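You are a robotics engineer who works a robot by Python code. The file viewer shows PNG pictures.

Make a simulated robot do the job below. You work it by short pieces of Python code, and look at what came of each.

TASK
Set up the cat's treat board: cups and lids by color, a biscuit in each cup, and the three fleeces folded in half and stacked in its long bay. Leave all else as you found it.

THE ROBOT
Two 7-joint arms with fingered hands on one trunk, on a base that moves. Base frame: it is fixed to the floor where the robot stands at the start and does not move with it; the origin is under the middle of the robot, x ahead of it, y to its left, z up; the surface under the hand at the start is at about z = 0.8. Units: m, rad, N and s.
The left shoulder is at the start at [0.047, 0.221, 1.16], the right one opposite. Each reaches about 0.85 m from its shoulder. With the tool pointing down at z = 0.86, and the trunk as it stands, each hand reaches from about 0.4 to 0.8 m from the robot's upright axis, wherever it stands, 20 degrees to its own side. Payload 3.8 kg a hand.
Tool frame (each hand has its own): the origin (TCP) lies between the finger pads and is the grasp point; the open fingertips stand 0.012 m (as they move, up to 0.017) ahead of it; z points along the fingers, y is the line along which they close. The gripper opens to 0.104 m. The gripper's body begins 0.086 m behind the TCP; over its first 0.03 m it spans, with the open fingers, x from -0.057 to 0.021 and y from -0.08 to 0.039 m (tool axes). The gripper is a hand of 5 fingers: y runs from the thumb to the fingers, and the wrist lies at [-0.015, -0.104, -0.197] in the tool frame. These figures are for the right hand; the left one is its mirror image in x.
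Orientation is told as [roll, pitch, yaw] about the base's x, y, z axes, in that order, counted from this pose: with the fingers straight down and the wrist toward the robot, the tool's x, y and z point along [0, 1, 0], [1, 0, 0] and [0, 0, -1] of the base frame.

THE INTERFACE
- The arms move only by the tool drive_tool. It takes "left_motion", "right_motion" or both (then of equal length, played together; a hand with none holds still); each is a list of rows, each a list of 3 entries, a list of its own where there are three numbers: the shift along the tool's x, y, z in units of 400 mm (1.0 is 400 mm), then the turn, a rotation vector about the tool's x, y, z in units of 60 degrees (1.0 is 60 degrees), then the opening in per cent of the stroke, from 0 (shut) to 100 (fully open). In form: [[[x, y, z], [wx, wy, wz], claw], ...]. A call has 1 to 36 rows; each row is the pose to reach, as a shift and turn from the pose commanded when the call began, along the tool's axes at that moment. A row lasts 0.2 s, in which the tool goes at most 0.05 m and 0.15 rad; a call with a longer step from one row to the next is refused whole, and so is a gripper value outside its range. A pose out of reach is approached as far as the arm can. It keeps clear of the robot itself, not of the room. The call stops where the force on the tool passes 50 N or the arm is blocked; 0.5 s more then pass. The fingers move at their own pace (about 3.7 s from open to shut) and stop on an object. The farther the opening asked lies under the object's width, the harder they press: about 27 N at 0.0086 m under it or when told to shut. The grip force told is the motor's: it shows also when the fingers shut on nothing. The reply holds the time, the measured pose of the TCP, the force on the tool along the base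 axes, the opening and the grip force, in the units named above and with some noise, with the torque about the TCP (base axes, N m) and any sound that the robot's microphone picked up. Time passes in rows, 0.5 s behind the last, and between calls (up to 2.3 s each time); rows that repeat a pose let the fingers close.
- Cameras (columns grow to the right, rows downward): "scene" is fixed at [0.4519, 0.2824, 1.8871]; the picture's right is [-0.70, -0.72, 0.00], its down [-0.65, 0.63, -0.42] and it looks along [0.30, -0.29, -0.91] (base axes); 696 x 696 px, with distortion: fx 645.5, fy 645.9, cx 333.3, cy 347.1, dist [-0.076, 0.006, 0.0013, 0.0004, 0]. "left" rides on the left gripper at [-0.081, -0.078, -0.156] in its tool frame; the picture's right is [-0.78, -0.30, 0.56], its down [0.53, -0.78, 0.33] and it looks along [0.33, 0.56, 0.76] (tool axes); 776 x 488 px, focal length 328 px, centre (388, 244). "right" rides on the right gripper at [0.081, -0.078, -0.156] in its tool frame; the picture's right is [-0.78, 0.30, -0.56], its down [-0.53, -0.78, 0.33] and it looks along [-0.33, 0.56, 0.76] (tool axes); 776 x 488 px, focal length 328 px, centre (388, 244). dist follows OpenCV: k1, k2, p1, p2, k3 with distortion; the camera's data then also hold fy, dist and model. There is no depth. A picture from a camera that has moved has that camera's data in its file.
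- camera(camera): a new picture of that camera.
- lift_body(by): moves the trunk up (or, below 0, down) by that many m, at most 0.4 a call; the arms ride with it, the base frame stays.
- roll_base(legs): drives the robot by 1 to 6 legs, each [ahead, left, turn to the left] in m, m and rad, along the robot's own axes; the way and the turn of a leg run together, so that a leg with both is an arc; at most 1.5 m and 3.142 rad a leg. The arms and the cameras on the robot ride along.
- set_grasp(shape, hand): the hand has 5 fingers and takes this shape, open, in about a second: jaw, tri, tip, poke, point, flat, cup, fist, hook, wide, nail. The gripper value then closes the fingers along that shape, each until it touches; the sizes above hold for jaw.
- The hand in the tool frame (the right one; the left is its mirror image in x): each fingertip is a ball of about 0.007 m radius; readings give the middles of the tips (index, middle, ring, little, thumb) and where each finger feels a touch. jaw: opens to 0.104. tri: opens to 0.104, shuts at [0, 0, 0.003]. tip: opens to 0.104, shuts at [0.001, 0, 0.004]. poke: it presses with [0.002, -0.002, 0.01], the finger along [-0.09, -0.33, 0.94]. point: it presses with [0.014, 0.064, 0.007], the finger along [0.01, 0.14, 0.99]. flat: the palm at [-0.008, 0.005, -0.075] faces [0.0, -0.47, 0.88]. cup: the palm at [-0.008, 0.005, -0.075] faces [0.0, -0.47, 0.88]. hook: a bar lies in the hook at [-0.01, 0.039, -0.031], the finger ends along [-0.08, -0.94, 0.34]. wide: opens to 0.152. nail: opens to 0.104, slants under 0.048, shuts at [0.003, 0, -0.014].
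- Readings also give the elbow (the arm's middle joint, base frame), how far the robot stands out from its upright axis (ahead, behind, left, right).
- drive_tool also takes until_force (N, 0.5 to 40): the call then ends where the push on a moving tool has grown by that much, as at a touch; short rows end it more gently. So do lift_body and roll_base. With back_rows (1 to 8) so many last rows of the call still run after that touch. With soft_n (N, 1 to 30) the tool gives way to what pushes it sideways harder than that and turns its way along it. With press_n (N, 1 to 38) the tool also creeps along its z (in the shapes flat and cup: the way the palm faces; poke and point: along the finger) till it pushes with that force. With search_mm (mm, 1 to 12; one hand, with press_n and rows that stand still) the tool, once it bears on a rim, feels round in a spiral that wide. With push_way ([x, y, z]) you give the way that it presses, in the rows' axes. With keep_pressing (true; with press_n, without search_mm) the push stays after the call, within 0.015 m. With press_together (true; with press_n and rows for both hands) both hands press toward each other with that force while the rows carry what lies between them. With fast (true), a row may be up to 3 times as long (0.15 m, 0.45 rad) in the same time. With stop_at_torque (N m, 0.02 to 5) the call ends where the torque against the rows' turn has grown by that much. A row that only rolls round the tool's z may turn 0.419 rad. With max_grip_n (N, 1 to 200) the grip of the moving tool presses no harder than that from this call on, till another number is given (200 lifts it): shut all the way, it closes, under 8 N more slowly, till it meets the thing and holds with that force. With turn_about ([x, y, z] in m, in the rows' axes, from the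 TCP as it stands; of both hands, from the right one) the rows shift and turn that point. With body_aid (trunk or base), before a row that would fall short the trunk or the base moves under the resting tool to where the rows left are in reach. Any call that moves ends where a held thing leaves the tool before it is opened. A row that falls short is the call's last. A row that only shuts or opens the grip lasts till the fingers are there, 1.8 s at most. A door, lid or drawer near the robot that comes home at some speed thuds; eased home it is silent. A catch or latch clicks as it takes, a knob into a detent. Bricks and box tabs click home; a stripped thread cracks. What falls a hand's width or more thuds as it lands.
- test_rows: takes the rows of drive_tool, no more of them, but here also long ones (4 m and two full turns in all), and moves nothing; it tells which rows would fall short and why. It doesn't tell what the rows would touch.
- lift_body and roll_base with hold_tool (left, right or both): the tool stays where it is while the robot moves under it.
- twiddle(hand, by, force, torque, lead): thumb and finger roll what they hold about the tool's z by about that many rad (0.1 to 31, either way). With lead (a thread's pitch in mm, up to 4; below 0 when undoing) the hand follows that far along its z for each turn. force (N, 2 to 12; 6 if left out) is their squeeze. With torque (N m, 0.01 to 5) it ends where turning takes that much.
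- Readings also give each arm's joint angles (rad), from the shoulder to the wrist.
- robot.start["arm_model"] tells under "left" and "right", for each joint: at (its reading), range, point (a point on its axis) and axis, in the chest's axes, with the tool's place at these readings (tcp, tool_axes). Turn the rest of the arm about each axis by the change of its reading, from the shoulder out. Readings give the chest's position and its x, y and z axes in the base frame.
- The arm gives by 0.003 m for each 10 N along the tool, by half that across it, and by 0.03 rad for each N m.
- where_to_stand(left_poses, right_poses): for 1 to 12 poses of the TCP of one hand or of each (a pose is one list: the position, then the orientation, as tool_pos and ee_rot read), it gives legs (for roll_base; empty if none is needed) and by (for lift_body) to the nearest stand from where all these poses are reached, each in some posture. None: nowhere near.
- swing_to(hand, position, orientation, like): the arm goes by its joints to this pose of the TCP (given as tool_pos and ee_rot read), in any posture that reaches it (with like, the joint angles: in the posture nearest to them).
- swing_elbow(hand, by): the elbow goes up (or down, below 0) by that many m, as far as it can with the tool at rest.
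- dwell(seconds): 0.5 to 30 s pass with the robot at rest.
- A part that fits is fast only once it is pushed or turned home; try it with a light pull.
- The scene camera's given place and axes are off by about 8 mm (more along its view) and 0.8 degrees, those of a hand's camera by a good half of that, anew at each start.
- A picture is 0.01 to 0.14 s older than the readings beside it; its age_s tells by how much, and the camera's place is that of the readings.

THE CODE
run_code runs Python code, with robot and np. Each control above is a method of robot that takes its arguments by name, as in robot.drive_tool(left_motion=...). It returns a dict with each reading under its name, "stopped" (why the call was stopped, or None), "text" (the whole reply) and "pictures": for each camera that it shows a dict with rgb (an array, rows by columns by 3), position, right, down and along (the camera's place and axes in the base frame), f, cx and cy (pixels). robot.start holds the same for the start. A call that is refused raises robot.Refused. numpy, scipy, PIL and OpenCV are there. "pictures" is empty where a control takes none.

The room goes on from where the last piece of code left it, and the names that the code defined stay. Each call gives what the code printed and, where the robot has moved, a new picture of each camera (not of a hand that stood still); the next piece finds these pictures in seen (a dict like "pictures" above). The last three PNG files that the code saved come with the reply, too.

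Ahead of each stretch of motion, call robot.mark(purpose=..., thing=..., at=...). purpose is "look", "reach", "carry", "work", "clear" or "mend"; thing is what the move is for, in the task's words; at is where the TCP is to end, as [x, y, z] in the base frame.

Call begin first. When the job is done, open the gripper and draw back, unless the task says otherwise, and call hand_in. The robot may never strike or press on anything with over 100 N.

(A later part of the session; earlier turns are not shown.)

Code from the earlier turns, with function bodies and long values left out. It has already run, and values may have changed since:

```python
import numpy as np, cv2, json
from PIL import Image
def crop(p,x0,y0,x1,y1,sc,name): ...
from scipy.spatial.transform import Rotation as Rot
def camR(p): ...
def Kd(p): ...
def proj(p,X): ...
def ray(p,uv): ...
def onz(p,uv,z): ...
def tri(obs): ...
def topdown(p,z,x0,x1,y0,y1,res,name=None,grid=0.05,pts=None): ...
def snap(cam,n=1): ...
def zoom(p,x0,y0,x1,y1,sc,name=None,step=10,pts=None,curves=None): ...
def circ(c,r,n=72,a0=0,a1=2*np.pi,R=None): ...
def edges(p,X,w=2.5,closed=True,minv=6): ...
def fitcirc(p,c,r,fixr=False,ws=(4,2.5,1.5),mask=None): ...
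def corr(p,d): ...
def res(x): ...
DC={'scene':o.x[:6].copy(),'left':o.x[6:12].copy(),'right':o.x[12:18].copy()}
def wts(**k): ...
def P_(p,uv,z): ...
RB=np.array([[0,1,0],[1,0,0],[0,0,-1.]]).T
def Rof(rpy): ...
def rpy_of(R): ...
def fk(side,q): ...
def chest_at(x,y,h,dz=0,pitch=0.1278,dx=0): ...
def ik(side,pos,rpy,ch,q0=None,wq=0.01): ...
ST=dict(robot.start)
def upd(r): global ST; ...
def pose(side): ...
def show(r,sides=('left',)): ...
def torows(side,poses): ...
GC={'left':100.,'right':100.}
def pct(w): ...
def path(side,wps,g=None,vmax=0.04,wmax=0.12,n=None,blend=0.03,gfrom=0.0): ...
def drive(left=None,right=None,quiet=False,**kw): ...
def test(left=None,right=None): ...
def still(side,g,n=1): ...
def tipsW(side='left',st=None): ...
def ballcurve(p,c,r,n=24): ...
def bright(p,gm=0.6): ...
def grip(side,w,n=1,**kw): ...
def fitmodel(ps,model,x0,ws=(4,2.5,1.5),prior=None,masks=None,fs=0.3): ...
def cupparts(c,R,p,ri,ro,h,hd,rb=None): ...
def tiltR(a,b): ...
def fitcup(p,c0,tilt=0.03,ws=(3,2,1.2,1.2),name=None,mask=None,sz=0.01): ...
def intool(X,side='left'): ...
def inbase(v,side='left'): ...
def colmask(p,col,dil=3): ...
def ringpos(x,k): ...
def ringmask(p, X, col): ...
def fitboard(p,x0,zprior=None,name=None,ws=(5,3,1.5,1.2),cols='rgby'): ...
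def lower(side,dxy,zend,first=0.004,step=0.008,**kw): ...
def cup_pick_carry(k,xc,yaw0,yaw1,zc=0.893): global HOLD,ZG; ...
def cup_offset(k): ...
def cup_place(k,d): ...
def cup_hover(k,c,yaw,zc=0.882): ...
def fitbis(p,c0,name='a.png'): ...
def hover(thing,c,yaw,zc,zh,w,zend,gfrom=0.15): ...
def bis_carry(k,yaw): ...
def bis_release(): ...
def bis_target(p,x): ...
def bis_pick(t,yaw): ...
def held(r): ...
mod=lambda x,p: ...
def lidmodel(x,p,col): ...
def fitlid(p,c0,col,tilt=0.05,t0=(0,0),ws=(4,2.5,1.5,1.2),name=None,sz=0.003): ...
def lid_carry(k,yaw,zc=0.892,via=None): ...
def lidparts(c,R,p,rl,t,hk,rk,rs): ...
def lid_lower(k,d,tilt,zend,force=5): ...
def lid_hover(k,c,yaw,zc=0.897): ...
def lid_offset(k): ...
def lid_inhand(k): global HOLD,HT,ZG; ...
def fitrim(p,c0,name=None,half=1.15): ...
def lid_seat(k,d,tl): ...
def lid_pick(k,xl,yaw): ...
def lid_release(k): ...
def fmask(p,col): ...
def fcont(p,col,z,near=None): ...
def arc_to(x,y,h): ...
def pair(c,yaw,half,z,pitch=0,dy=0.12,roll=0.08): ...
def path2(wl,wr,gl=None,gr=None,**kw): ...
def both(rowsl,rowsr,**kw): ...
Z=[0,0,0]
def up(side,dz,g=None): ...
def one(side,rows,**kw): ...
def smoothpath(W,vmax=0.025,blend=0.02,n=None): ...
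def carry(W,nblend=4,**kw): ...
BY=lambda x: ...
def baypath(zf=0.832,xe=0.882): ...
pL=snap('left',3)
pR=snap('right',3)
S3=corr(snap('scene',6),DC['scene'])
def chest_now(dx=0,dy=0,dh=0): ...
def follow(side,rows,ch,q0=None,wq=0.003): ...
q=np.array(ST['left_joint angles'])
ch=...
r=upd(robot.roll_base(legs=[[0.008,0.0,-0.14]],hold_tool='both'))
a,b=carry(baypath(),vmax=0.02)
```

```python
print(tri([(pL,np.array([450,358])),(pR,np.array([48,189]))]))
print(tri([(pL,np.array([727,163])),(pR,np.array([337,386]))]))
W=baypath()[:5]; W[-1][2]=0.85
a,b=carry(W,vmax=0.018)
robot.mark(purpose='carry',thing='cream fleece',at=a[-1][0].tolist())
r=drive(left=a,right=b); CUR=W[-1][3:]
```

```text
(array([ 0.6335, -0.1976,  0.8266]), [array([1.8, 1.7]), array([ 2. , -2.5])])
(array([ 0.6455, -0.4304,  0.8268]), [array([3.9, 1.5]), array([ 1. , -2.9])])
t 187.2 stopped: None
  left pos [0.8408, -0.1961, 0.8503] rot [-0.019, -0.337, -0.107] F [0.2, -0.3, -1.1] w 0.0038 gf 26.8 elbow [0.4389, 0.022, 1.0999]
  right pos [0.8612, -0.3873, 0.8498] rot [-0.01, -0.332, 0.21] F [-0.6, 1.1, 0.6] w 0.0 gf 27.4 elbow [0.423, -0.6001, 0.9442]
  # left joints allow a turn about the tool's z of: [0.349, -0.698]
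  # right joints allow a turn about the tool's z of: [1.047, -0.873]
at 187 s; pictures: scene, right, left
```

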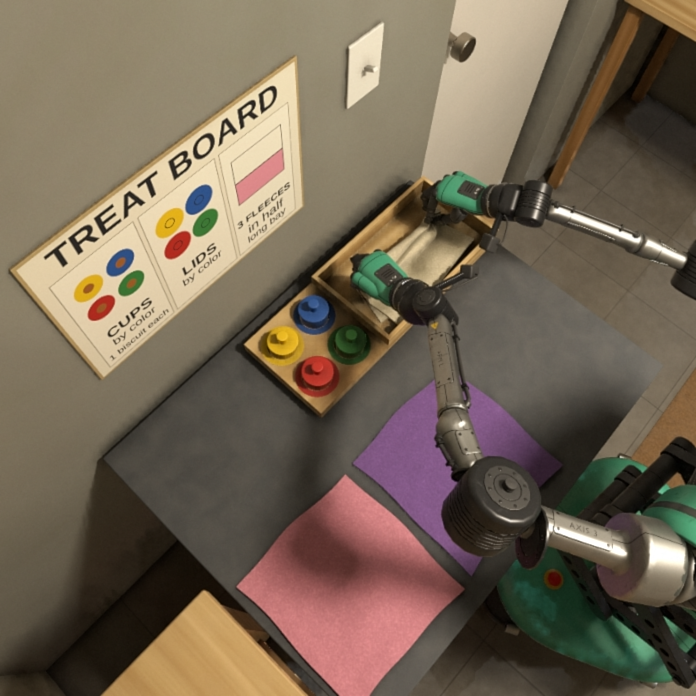

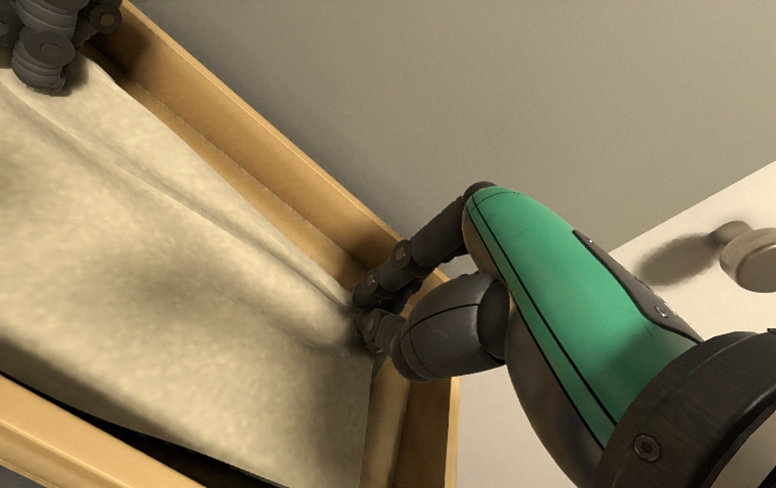

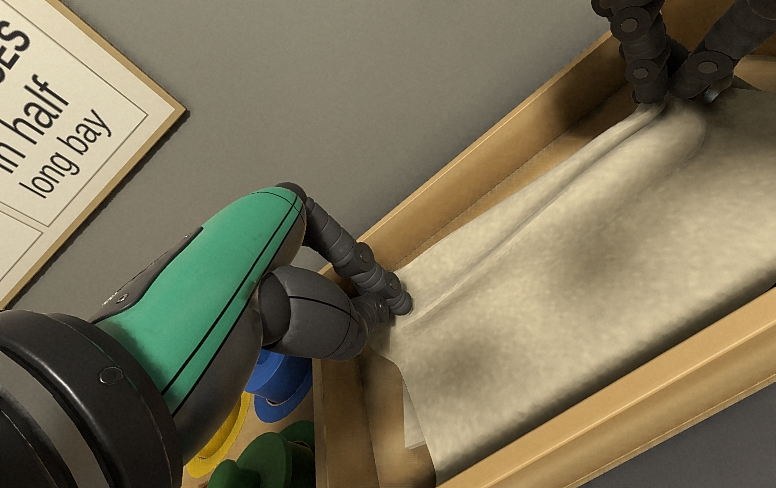

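```python
def bayviews(z=0.812,name='a.png',cams=('scene','left','right'),n=3):
    global pL,pR,S3
    pL=snap('left',n); pR=snap('right',n); S3=corr(snap('scene',6),DC['scene'])
    P={'scene':(S3,0),'left':(pL,-0.003),'right':(pR,0)}
    ims=[topdown(bright(P[c][0],0.8),z+P[c][1],0.73,0.96,-0.48,-0.11,0.0004,grid=0.025,pts=[pose('left')[0],pose('right')[0]]) for c in cams]
    Image.fromarray(np.concatenate(ims,0)).save(name)
bayviews()
```

```text
at 187 s; pictures: a.png
```

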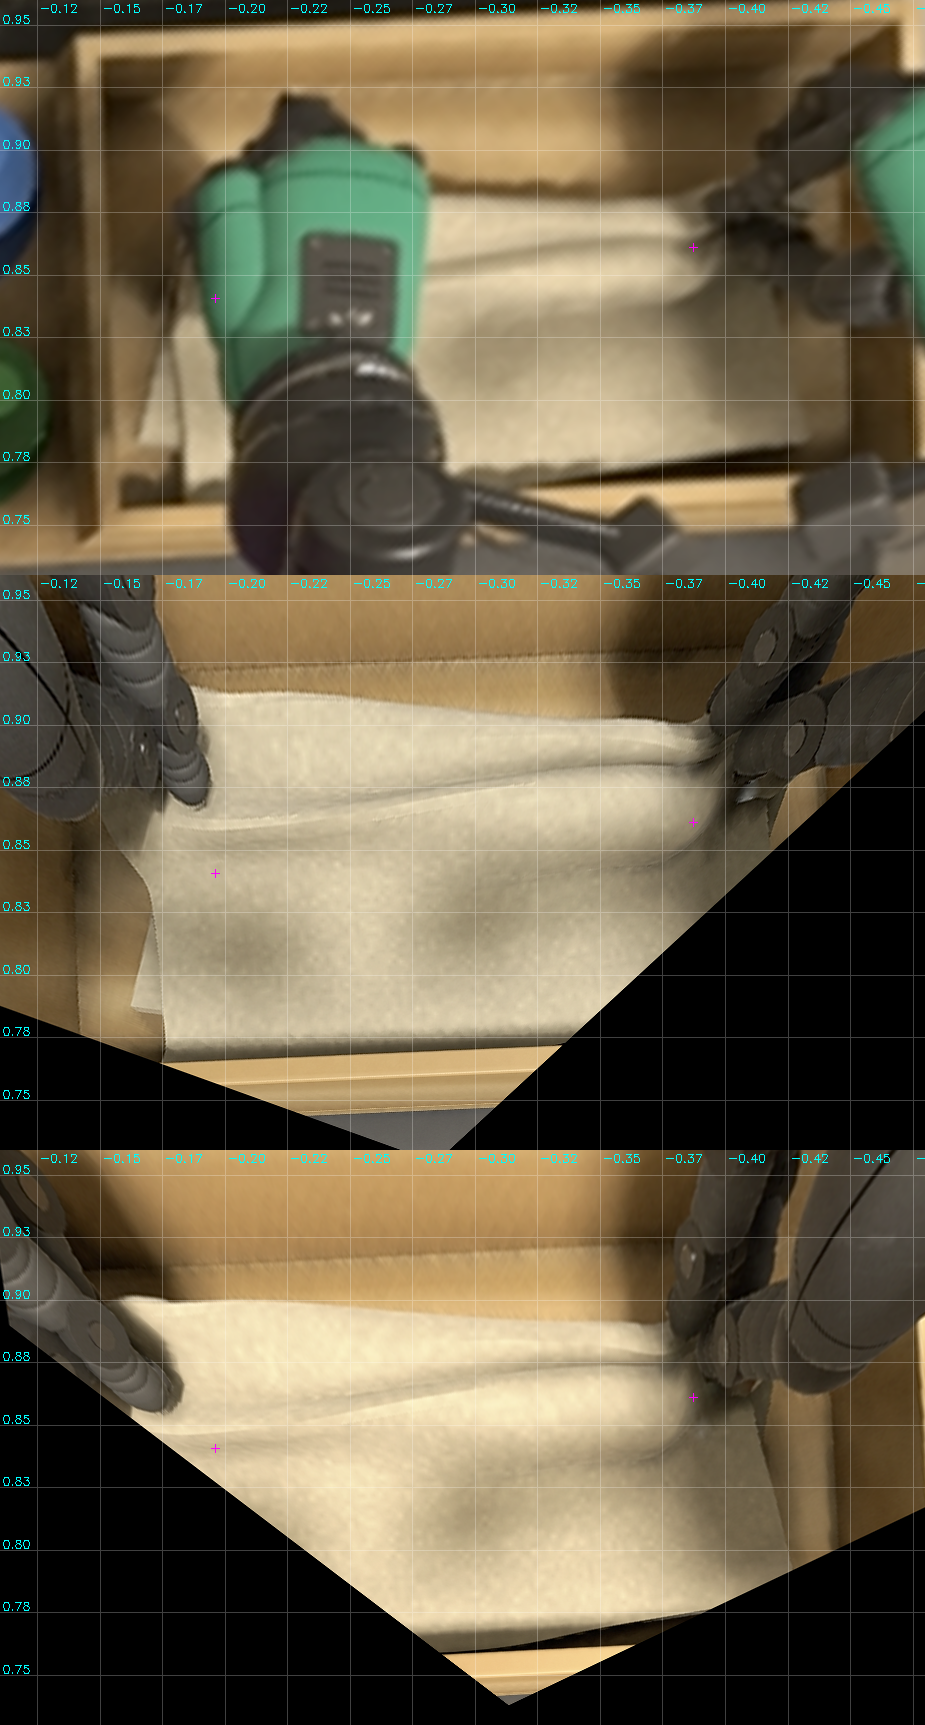

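```python
pl_,Rl=pose('left'); pr_,Rr=pose('right')
a=path('left',[(pl_+[0.023,0.001,-0.017],rpy_of(Rl))],n=5); b=path('right',[(pr_+[0.015,0.0,-0.017],rpy_of(Rr))],n=5)
print(test(left=a,right=b).split('\n')[0])
robot.mark(purpose='carry',thing='cream fleece',at=a[-1][0].tolist())
r=drive(left=a,right=b)
bayviews(cams=('scene','left'))
```

```text
every row is in reach
t 189.1 stopped: None
  left pos [0.8642, -0.1951, 0.8334] rot [-0.019, -0.337, -0.107] F [-0.1, -1.1, -1.1] w 0.0038 gf 27.0 elbow [0.451, 0.004, 1.0899]
  right pos [0.876, -0.3866, 0.8339] rot [-0.011, -0.333, 0.211] F [-1.2, 1.4, 2.3] w 0.0 gf 26.6 elbow [0.4269, -0.584, 0.95]
  # left joints allow a turn about the tool's z of: [0.175, -0.524]
  # right joints allow a turn about the tool's z of: [0.873, -0.524]
at 189 s; pictures: scene, right, left, a.png
```

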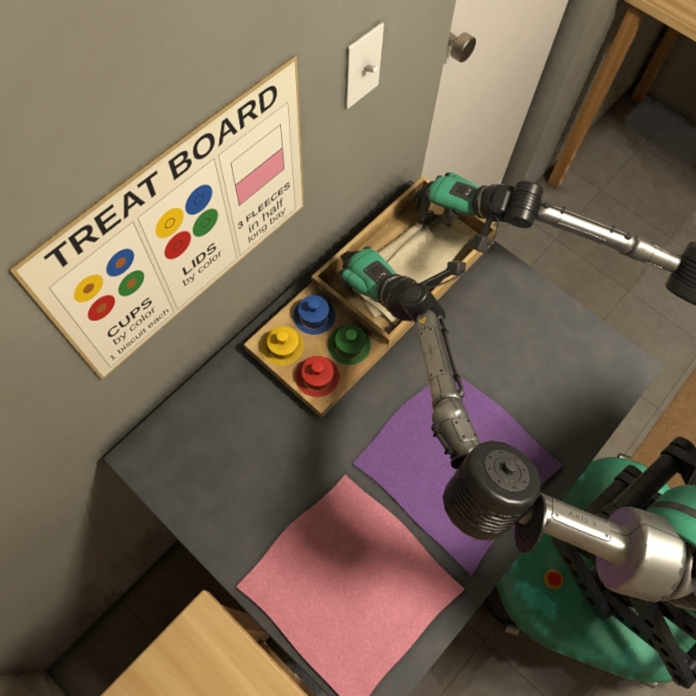

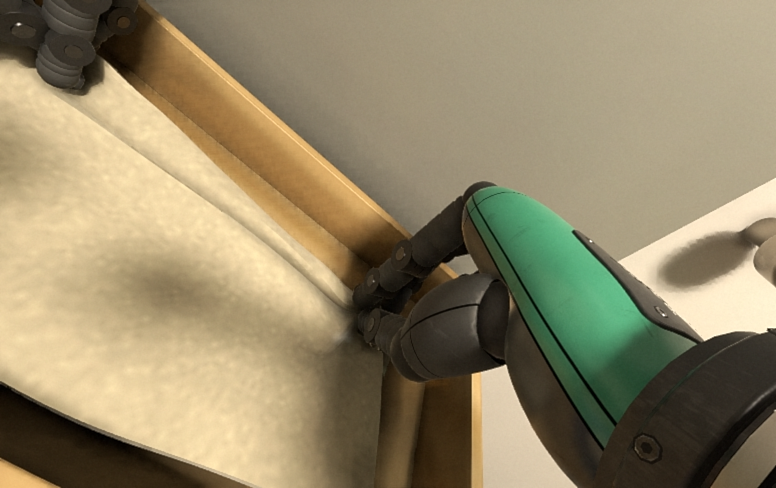

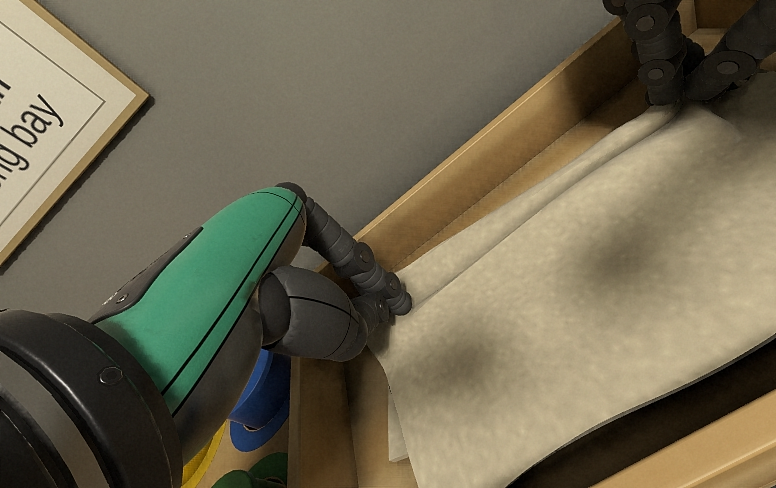

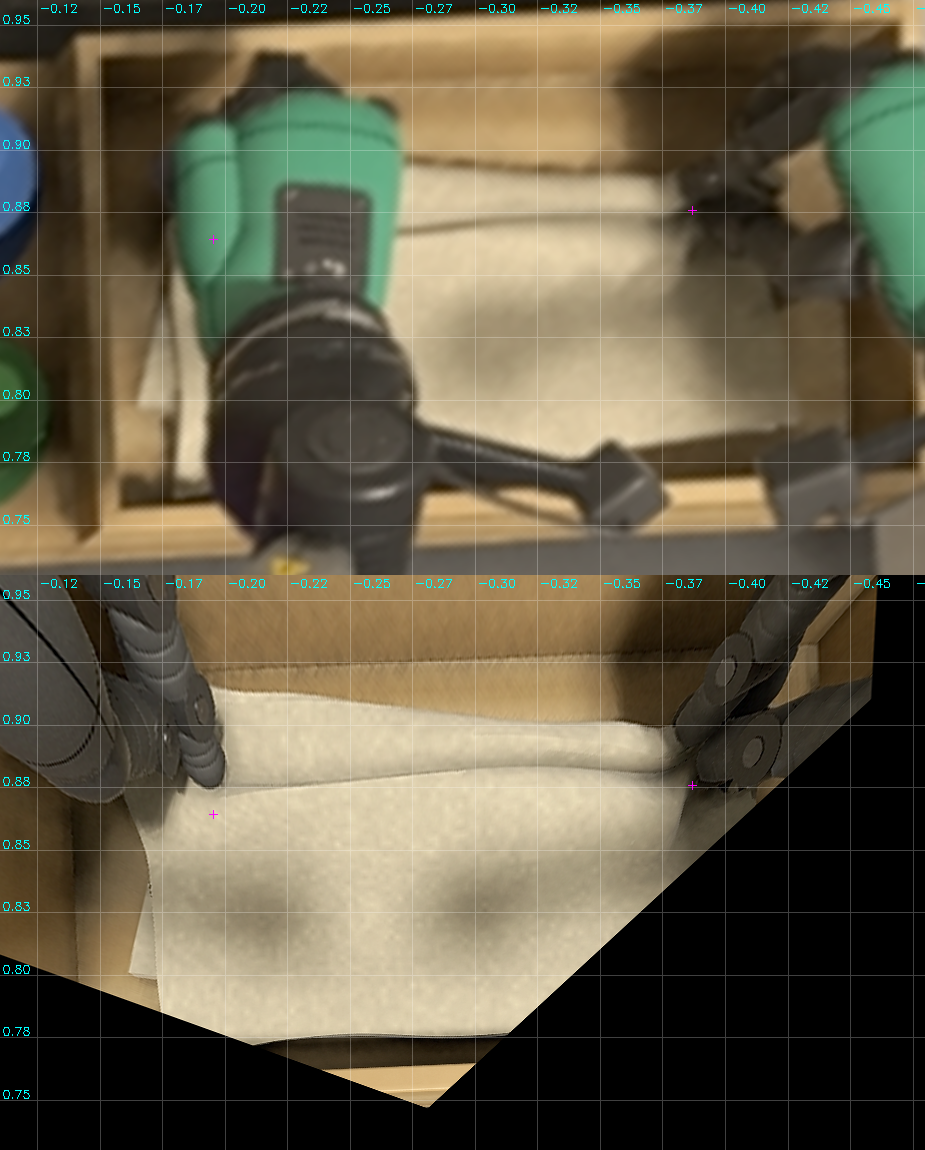

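```python
pl_,Rl=pose('left'); pr_,Rr=pose('right')
el=rpy_of(Rot.from_euler('y',-0.06).as_matrix()@Rl)
a=path('left',[(pl_+[0.010,-0.001,0.007],None),(pl_+[0.021,-0.001,0.004],el)],n=6,blend=0.005); b=path('right',[(pr_+[0.008,0.001,0.003],rpy_of(Rr))],n=6)
t=test(left=a,right=b).split('\n')[0]; print(t); assert t.startswith('every')
robot.mark(purpose='work',thing='cream fleece',at=a[-1][0].tolist())
r=drive(left=a,right=b)
bayviews(cams=('scene','left'))
```

```text
every row is in reach
t 190.5 stopped: None
  left pos [0.8851, -0.1965, 0.8365] rot [-0.011, -0.398, -0.111] F [-0.2, -0.2, -0.8] w 0.0038 gf 26.7 elbow [0.456, -0.005, 1.081]
  right pos [0.8846, -0.386, 0.8357] rot [-0.011, -0.332, 0.21] F [-0.8, 0.8, 1.2] w 0.0 gf 27.3 elbow [0.4308, -0.573, 0.959]
  # left joints allow a turn about the tool's z of: [0.175, -0.349]
  # right joints allow a turn about the tool's z of: [0.698, -0.524]
at 191 s; pictures: scene, right, left, a.png
```

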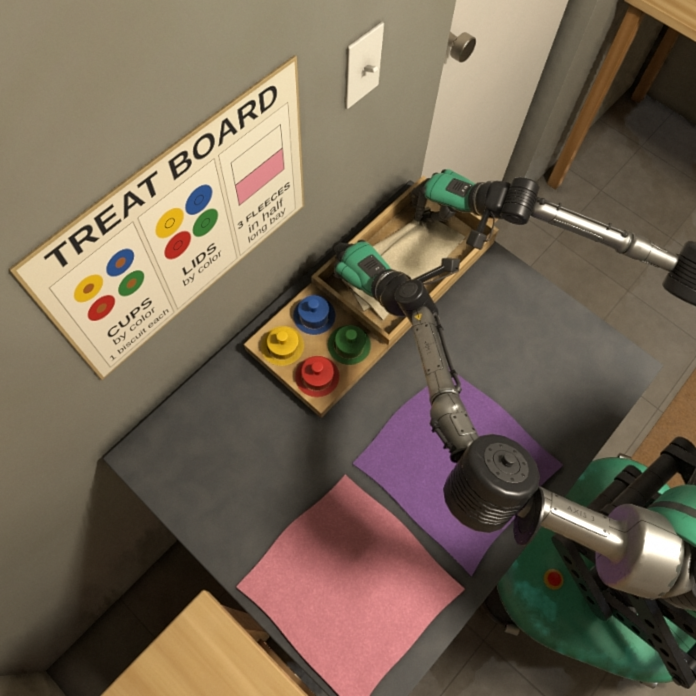

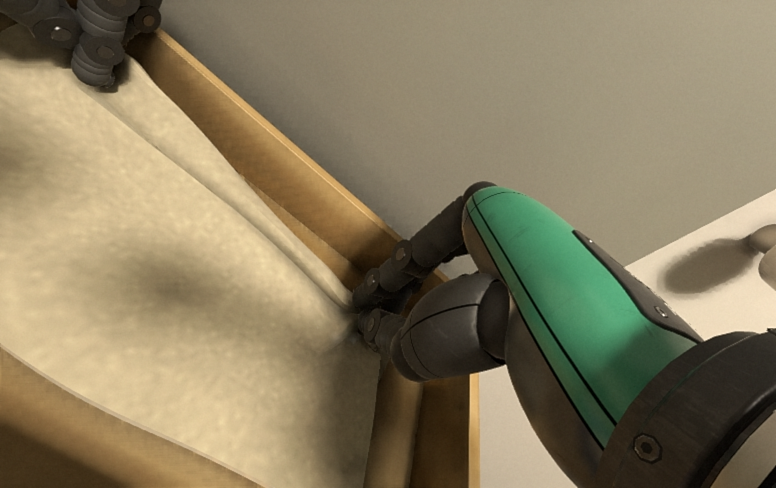

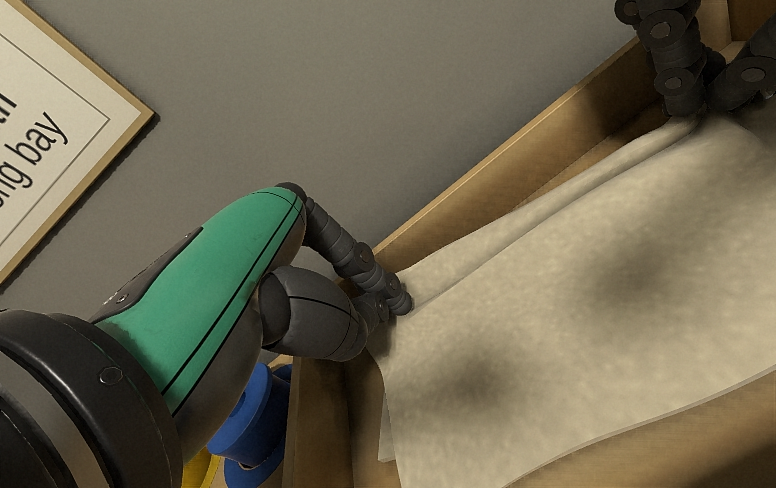

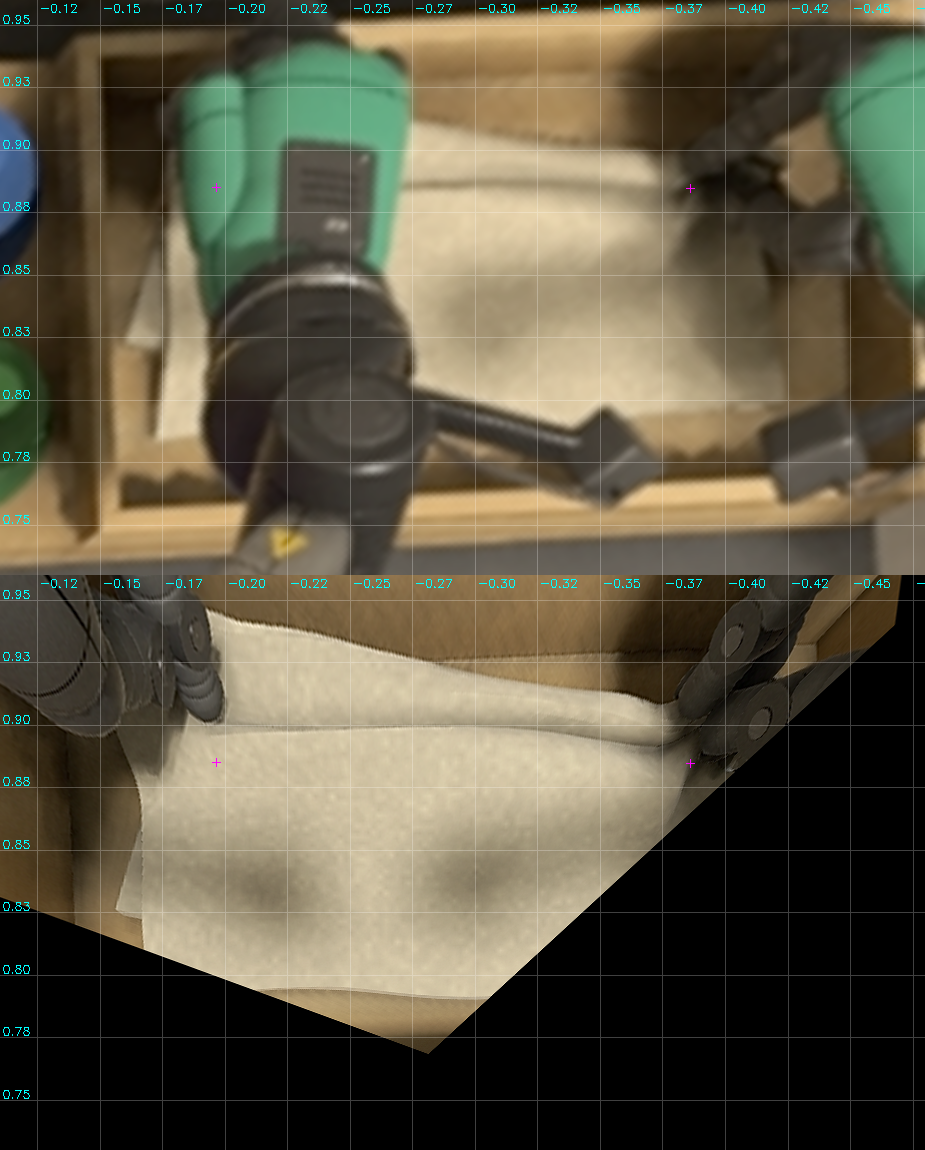

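```python
pl_,Rl=pose('left')
robot.mark(purpose='clear',thing='cream fleece',at=(pl_+[-0.03,0,0.05]).tolist())
r=one('left',[[Z,Z,pct(0.026)]])
a=path('left',[(pl_+[-0.008,0,0.03],None),(pl_+[-0.04,0.0,0.055],rpy_of(Rot.from_euler('y',0.15).as_matrix()@Rl))],vmax=0.02,blend=0.01)
r=drive(left=a)
bayviews()
```

```text
t 191.8 stopped: None
  left pos [0.8856, -0.196, 0.8374] rot [-0.011, -0.398, -0.111] F [0.4, -0.4, 0.6] w 0.0262 gf 0.0 elbow [0.456, -0.0059, 1.0819]
  # left_mean force: [0.14, -0.18, -0.15]
  # right_mean force: [-0.79, 0.65, 1.1]
  # left joints allow a turn about the tool's z of: [0.175, -0.349]
t 193.4 stopped: None
  left pos [0.8446, -0.197, 0.8909] rot [-0.026, -0.253, -0.105] F [0.2, 0.4, -0.9] w 0.0255 gf 0.1 elbow [0.4389, 0.0092, 1.1271]
  # left joints allow a turn about the tool's z of: [0.175, -0.698]
at 193 s; pictures: scene, left, a.png
```

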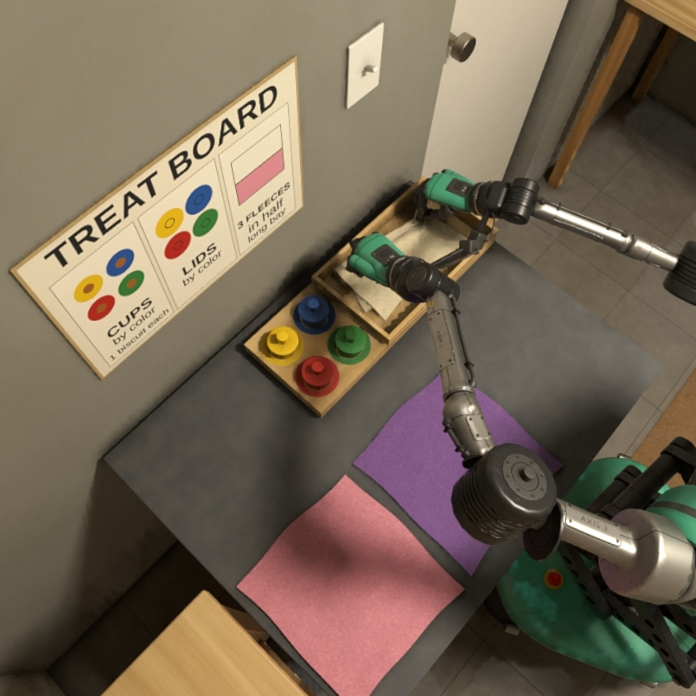

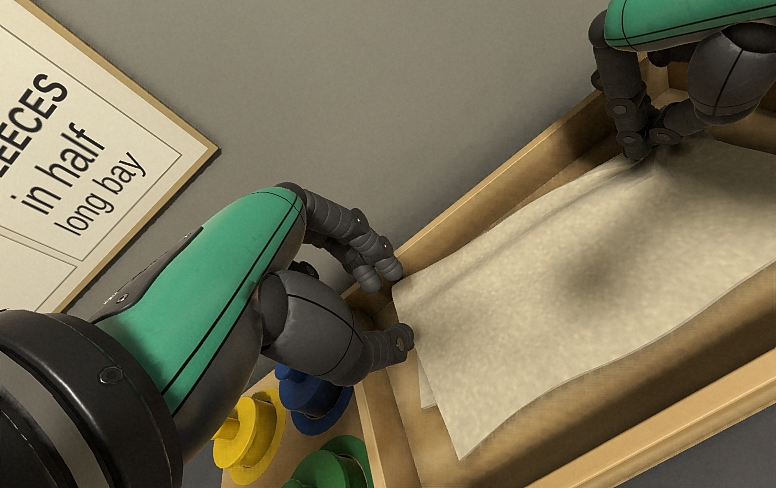

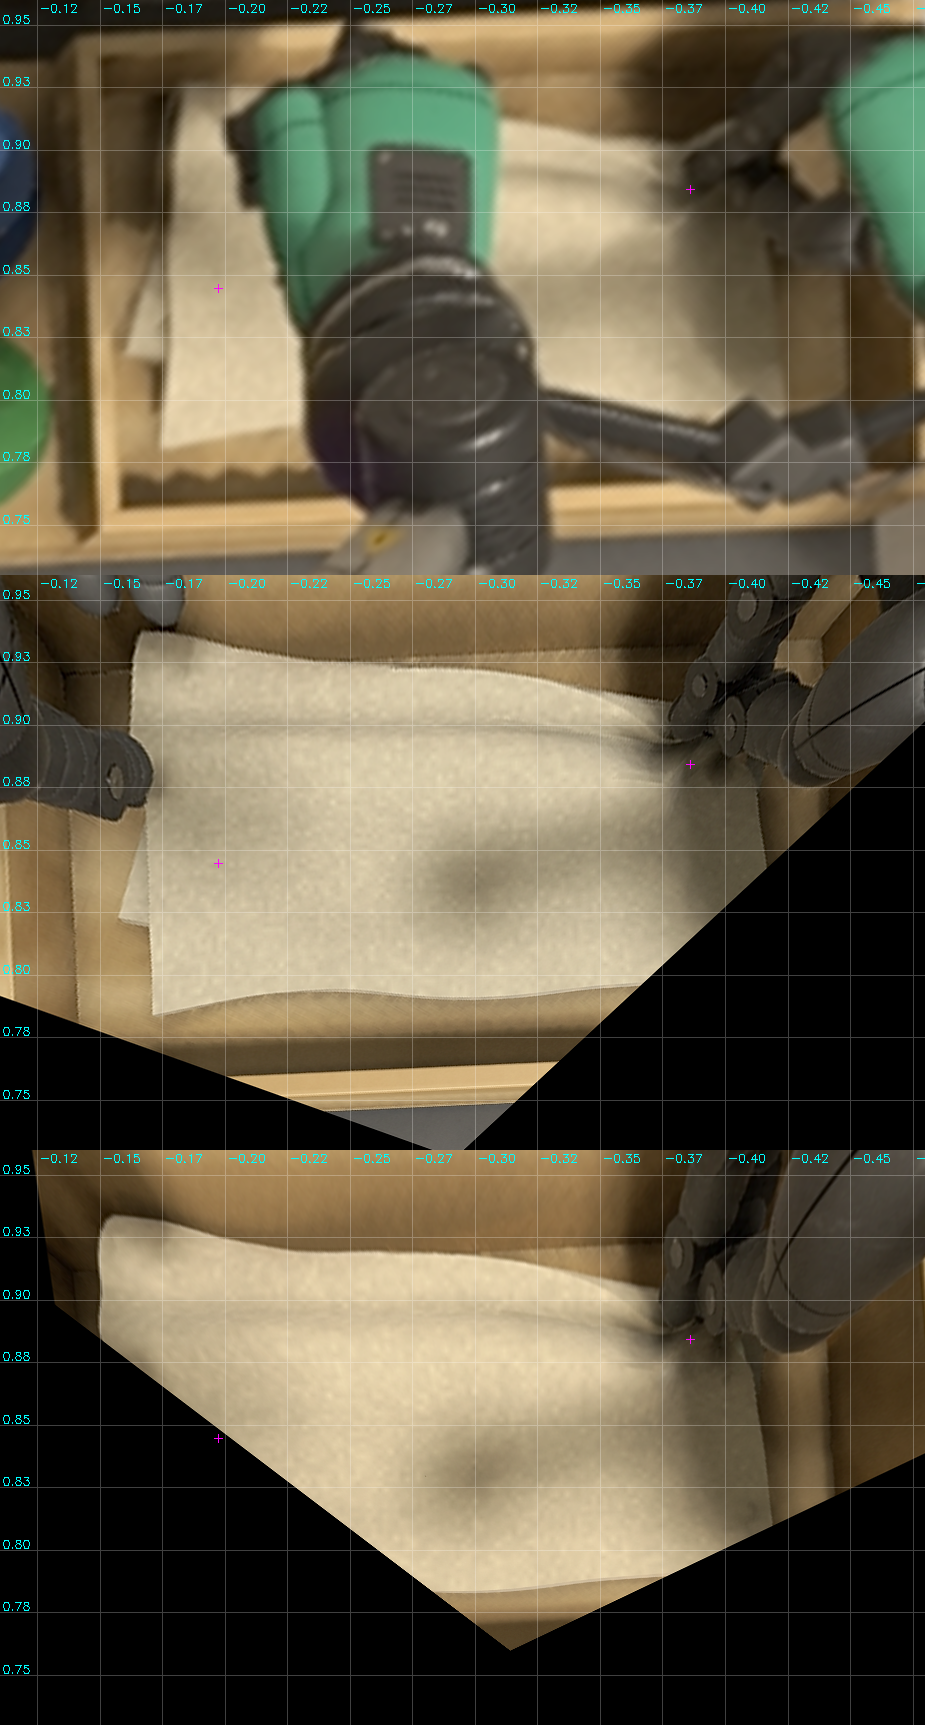

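```python
def enh(p,z,box=(0.76,0.94,-0.45,-0.14),res=0.0003,s1=4,s2=40,gain=900):
    im=topdown(p,z,*box,res,grid=0).astype(np.float32).sum(2)+30
    l=np.log(im); d=cv2.GaussianBlur(l,(0,0),s1)-cv2.GaussianBlur(l,(0,0),s2)
    return np.clip(128+gain*d,0,255).astype(np.uint8)
pL=snap('left',8); pR=snap('right',8)
Image.fromarray(np.concatenate([enh(pL,0.809),enh(pR,0.812)],0)).save('a.png')
zoom(bright(pR,0.7),0,0,520,488,2.5,'b.png')
```

```text
at 193 s; pictures: a.png, b.png
```

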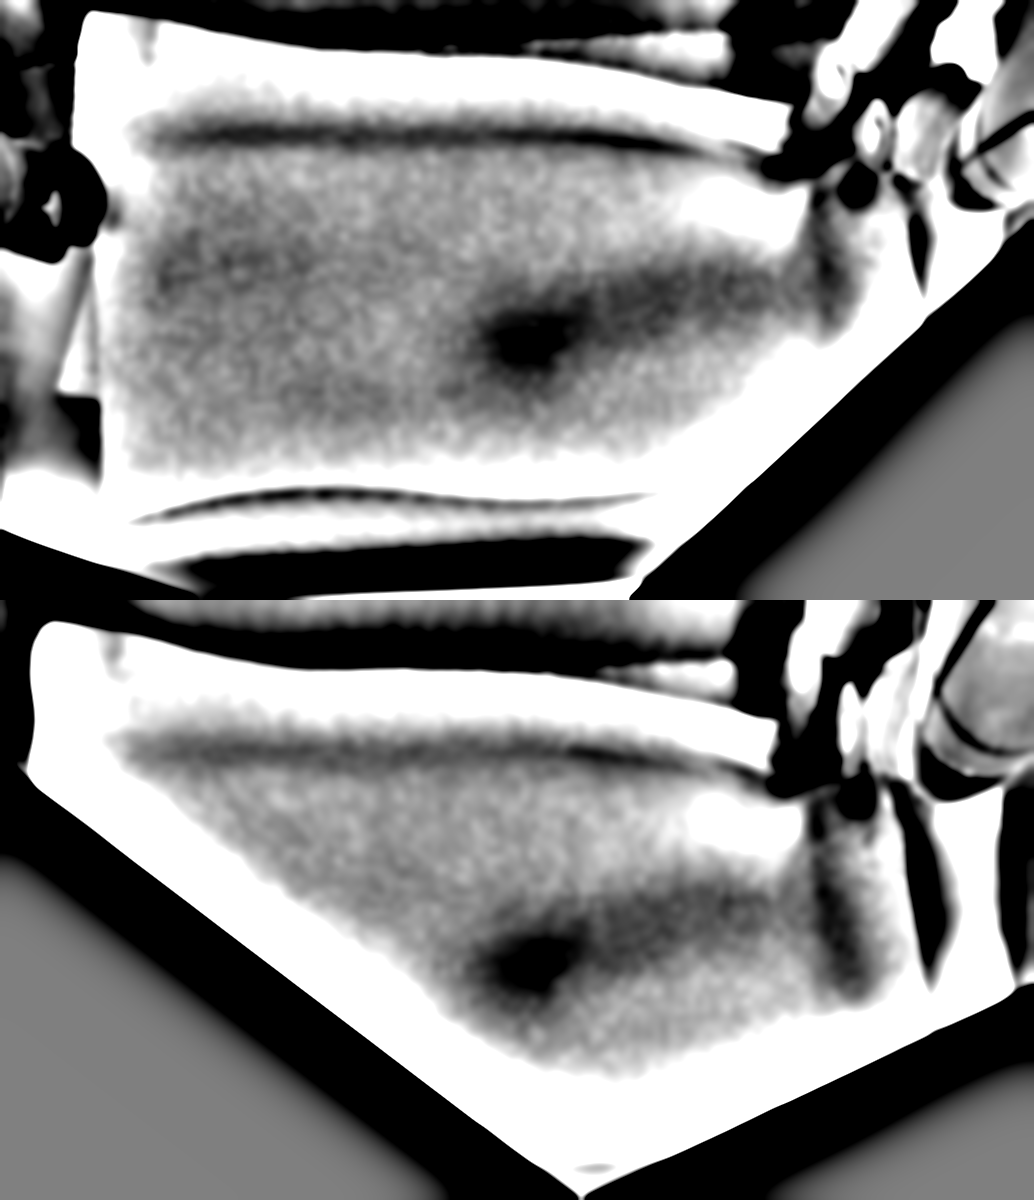

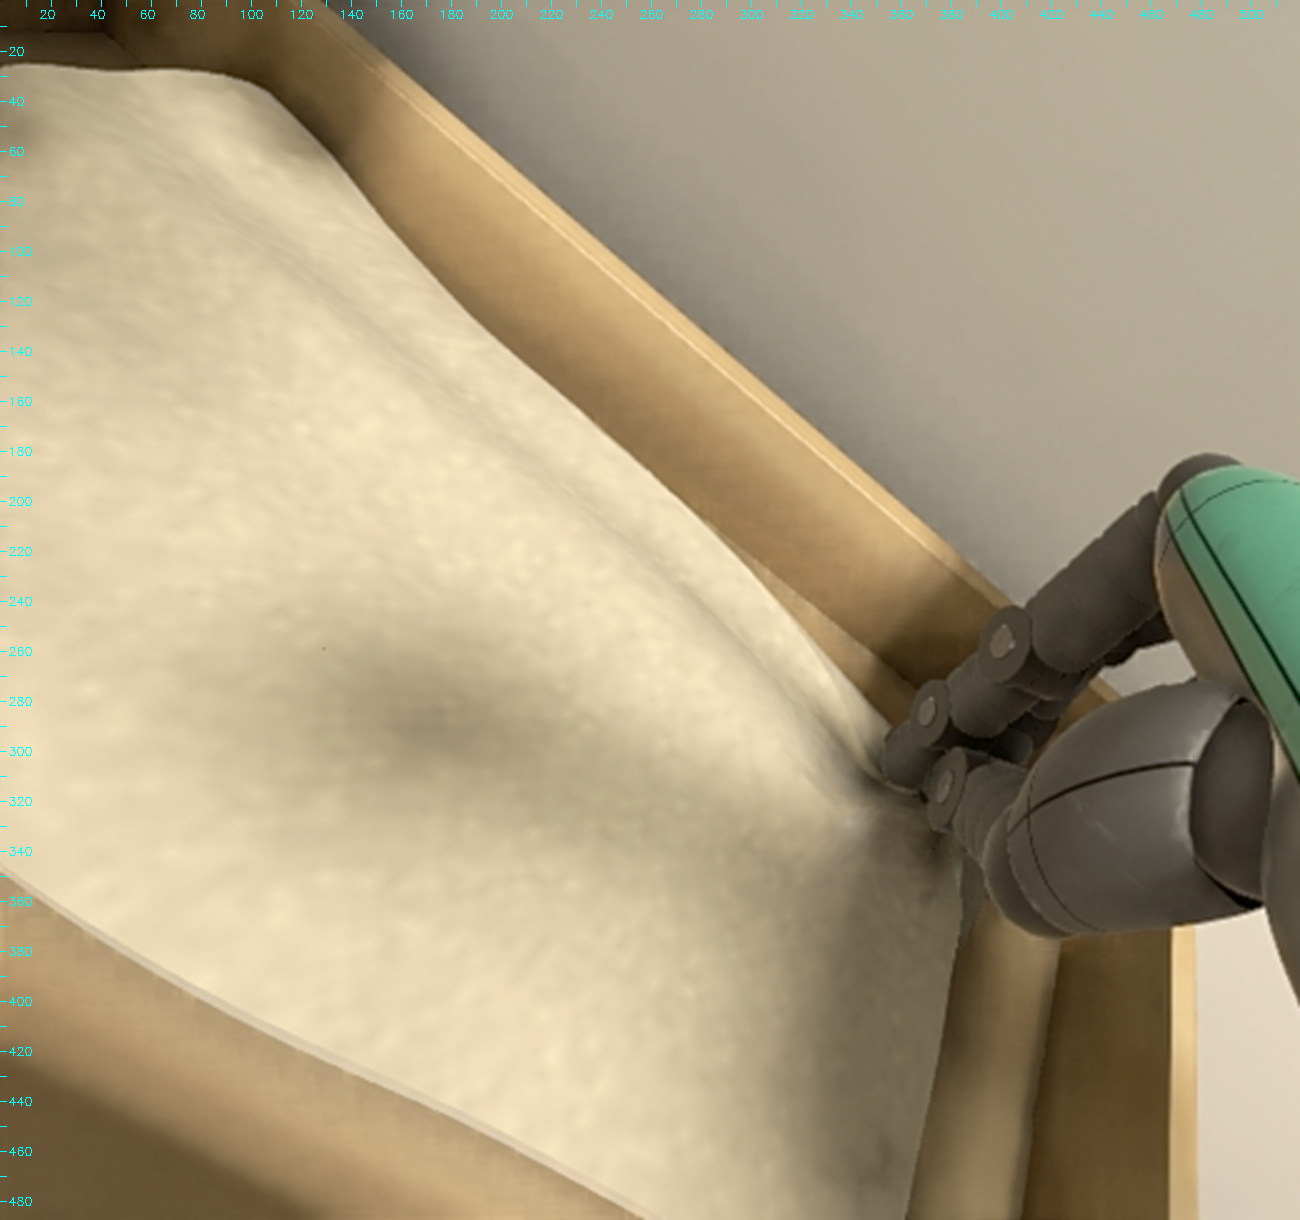

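```python
print(onz(pL,[(421.5,407),(437,404),(459.5,459)],0.807).round(4), onz(pL,[(421.5,407),(437,404),(459.5,459)],0.809).round(4))
Rd=(Rot.from_euler('z',-0.02)*Rot.from_euler('y',-0.32)).as_matrix()@RB
TH=np.array([-0.001,-0.0375,0.003])
tgt=np.array([0.824,-0.1655,0.8074+0.004+0.009+0.014])
tp=tgt-Rd@TH; print(tp)
a=path('left',[(np.r_[tp[:2],tp[2]+0.02],rpy_of(Rd)),(tp,rpy_of(Rd))],g=pct(0.06),vmax=0.012,blend=0.008)
t=test(left=a+[(tp-[0,0,0.016],Rd,pct(0.06))]); print(len(a),t); assert t.startswith('every')
robot.mark(purpose='mend',thing='cream fleece',at=(tp-[0,0,0.014]).tolist())
r=drive(left=a); print(r['left_fingertips'],tipsW())
snap('left'); p=snap('left',3); zoom(bright(p,0.7),330,270,530,470,5,'a.png',pts=proj(p,[tipsW()[4],tipsW()[4]*[1,1,0]+[0.002,0.002,0.807]]))
```

```text
[[ 0.8241 -0.1568  0.807 ]
 [ 0.8204 -0.1689  0.807 ]
 [ 0.7851 -0.1708  0.807 ]] [[ 0.8231 -0.1578  0.809 ]
 [ 0.8195 -0.1698  0.809 ]
 [ 0.7845 -0.1716  0.809 ]]
[ 0.8587 -0.1652  0.849 ]
8 every row is in reach
left fingertips at the last pose, as now bent (base frame): [[0.879, -0.175, 0.835], [0.879, -0.158, 0.835], [0.835, -0.14, 0.884], [0.833, -0.129, 0.89], [0.84, -0.165, 0.824]]
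t 195.4 stopped: None
  left pos [0.8592, -0.1652, 0.8486] rot [0.0, -0.314, -0.026] F [-0.1, 0.1, -0.6] w 0.0602 gf 0.0 elbow [0.443, 0.0131, 1.107]
  # left joints allow a turn about the tool's z of: [0.349, -0.524]
[[-0.0091, 0.0363, 0.0038], [0.0079, 0.0371, 0.0045], [0.0246, -0.0073, -0.056], [0.0367, -0.0078, -0.0619], [0.0001, -0.0379, 0.003]] [[ 0.8947 -0.1752  0.8562]
 [ 0.8961 -0.1583  0.8558]
 [ 0.8356 -0.14    0.8996]
 [ 0.8336 -0.1278  0.9051]
 [ 0.8241 -0.1642  0.834 ]]
at 195 s; pictures: scene, left, a.png
```

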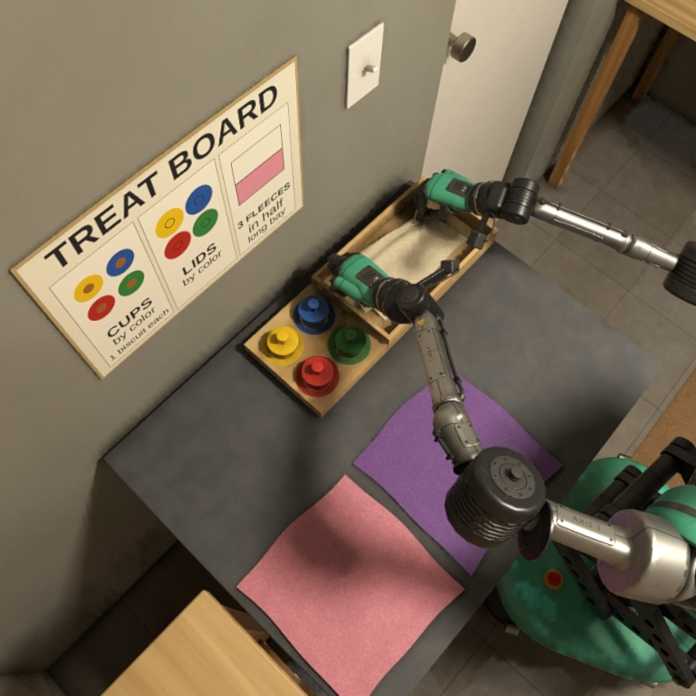

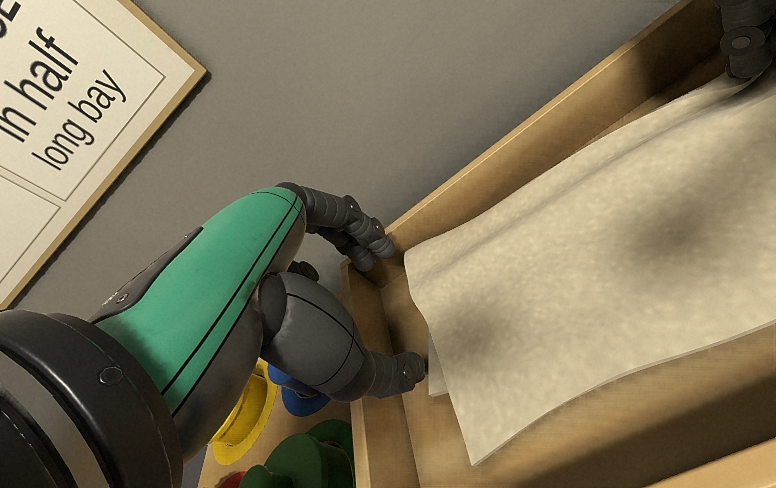

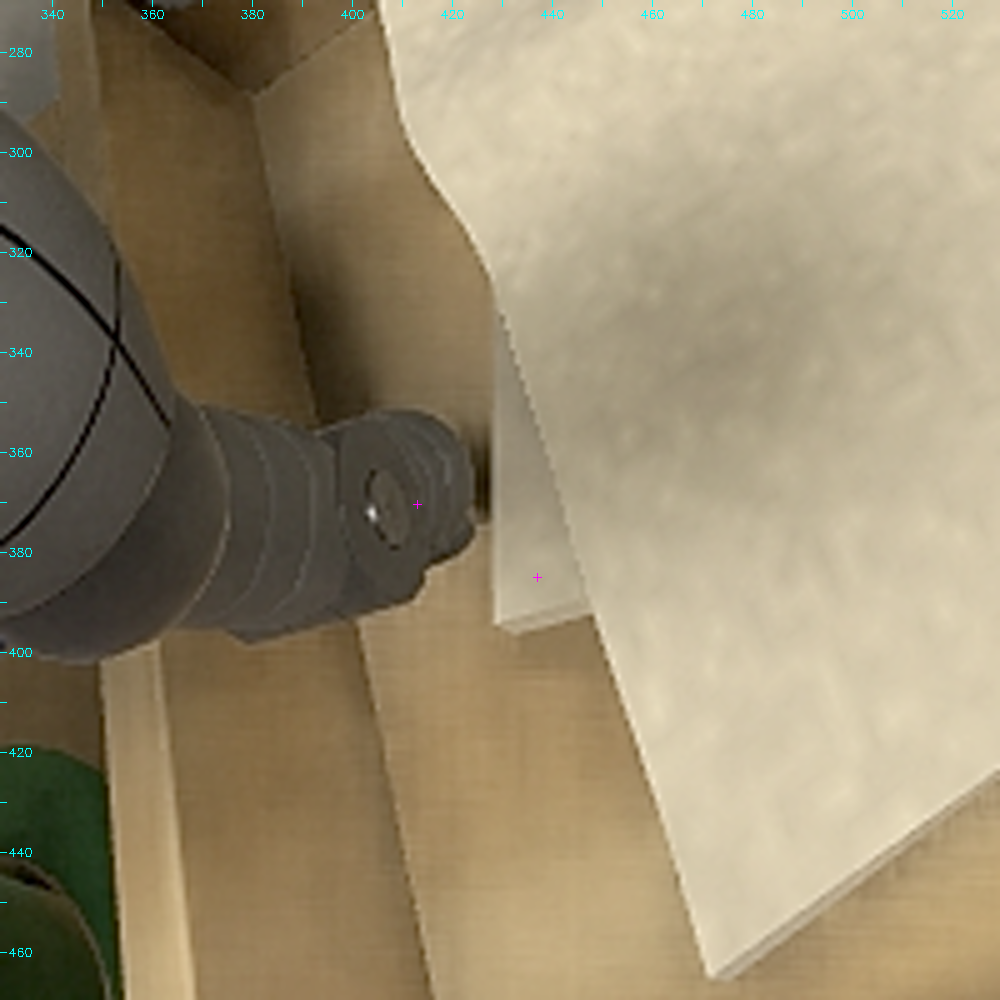

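```python
p0,R=pose('left'); g=GC['left']
robot.mark(purpose='mend',thing='cream fleece',at=(p0+[-0.031,0,-0.015]).tolist())
r=drive(left=[(p0+[0.004,0.0,-0.006],R,g),(p0+[0.004,0.0,-0.011],R,g),(p0+[0.004,0,-0.015],R,g),(p0+[0.004,0,-0.019],R,g)],until_force=2.5)
snap('left'); p=snap('left',2); zoom(bright(p,0.7),330,270,530,470,5,'a.png')
```

```text
t 197.1 stopped: stopped in row 4 (left hand): the force on the tool changed by as much as was asked; the commanded pose now lies on the row's line, as far along as the tool got
  left pos [0.8623, -0.1653, 0.8327] rot [0.0, -0.312, -0.026] F [0.4, 0.4, 0.8] w 0.0595 gf 0.0 elbow [0.4471, 0.008, 1.099]
  # left joints allow a turn about the tool's z of: [0.349, -0.524]
  # stopped in row 4 (left hand): the force on the tool changed by as much as was asked; the commanded pose now lies on the row's line, as far along as the tool got
at 197 s; pictures: scene, left, a.png
```

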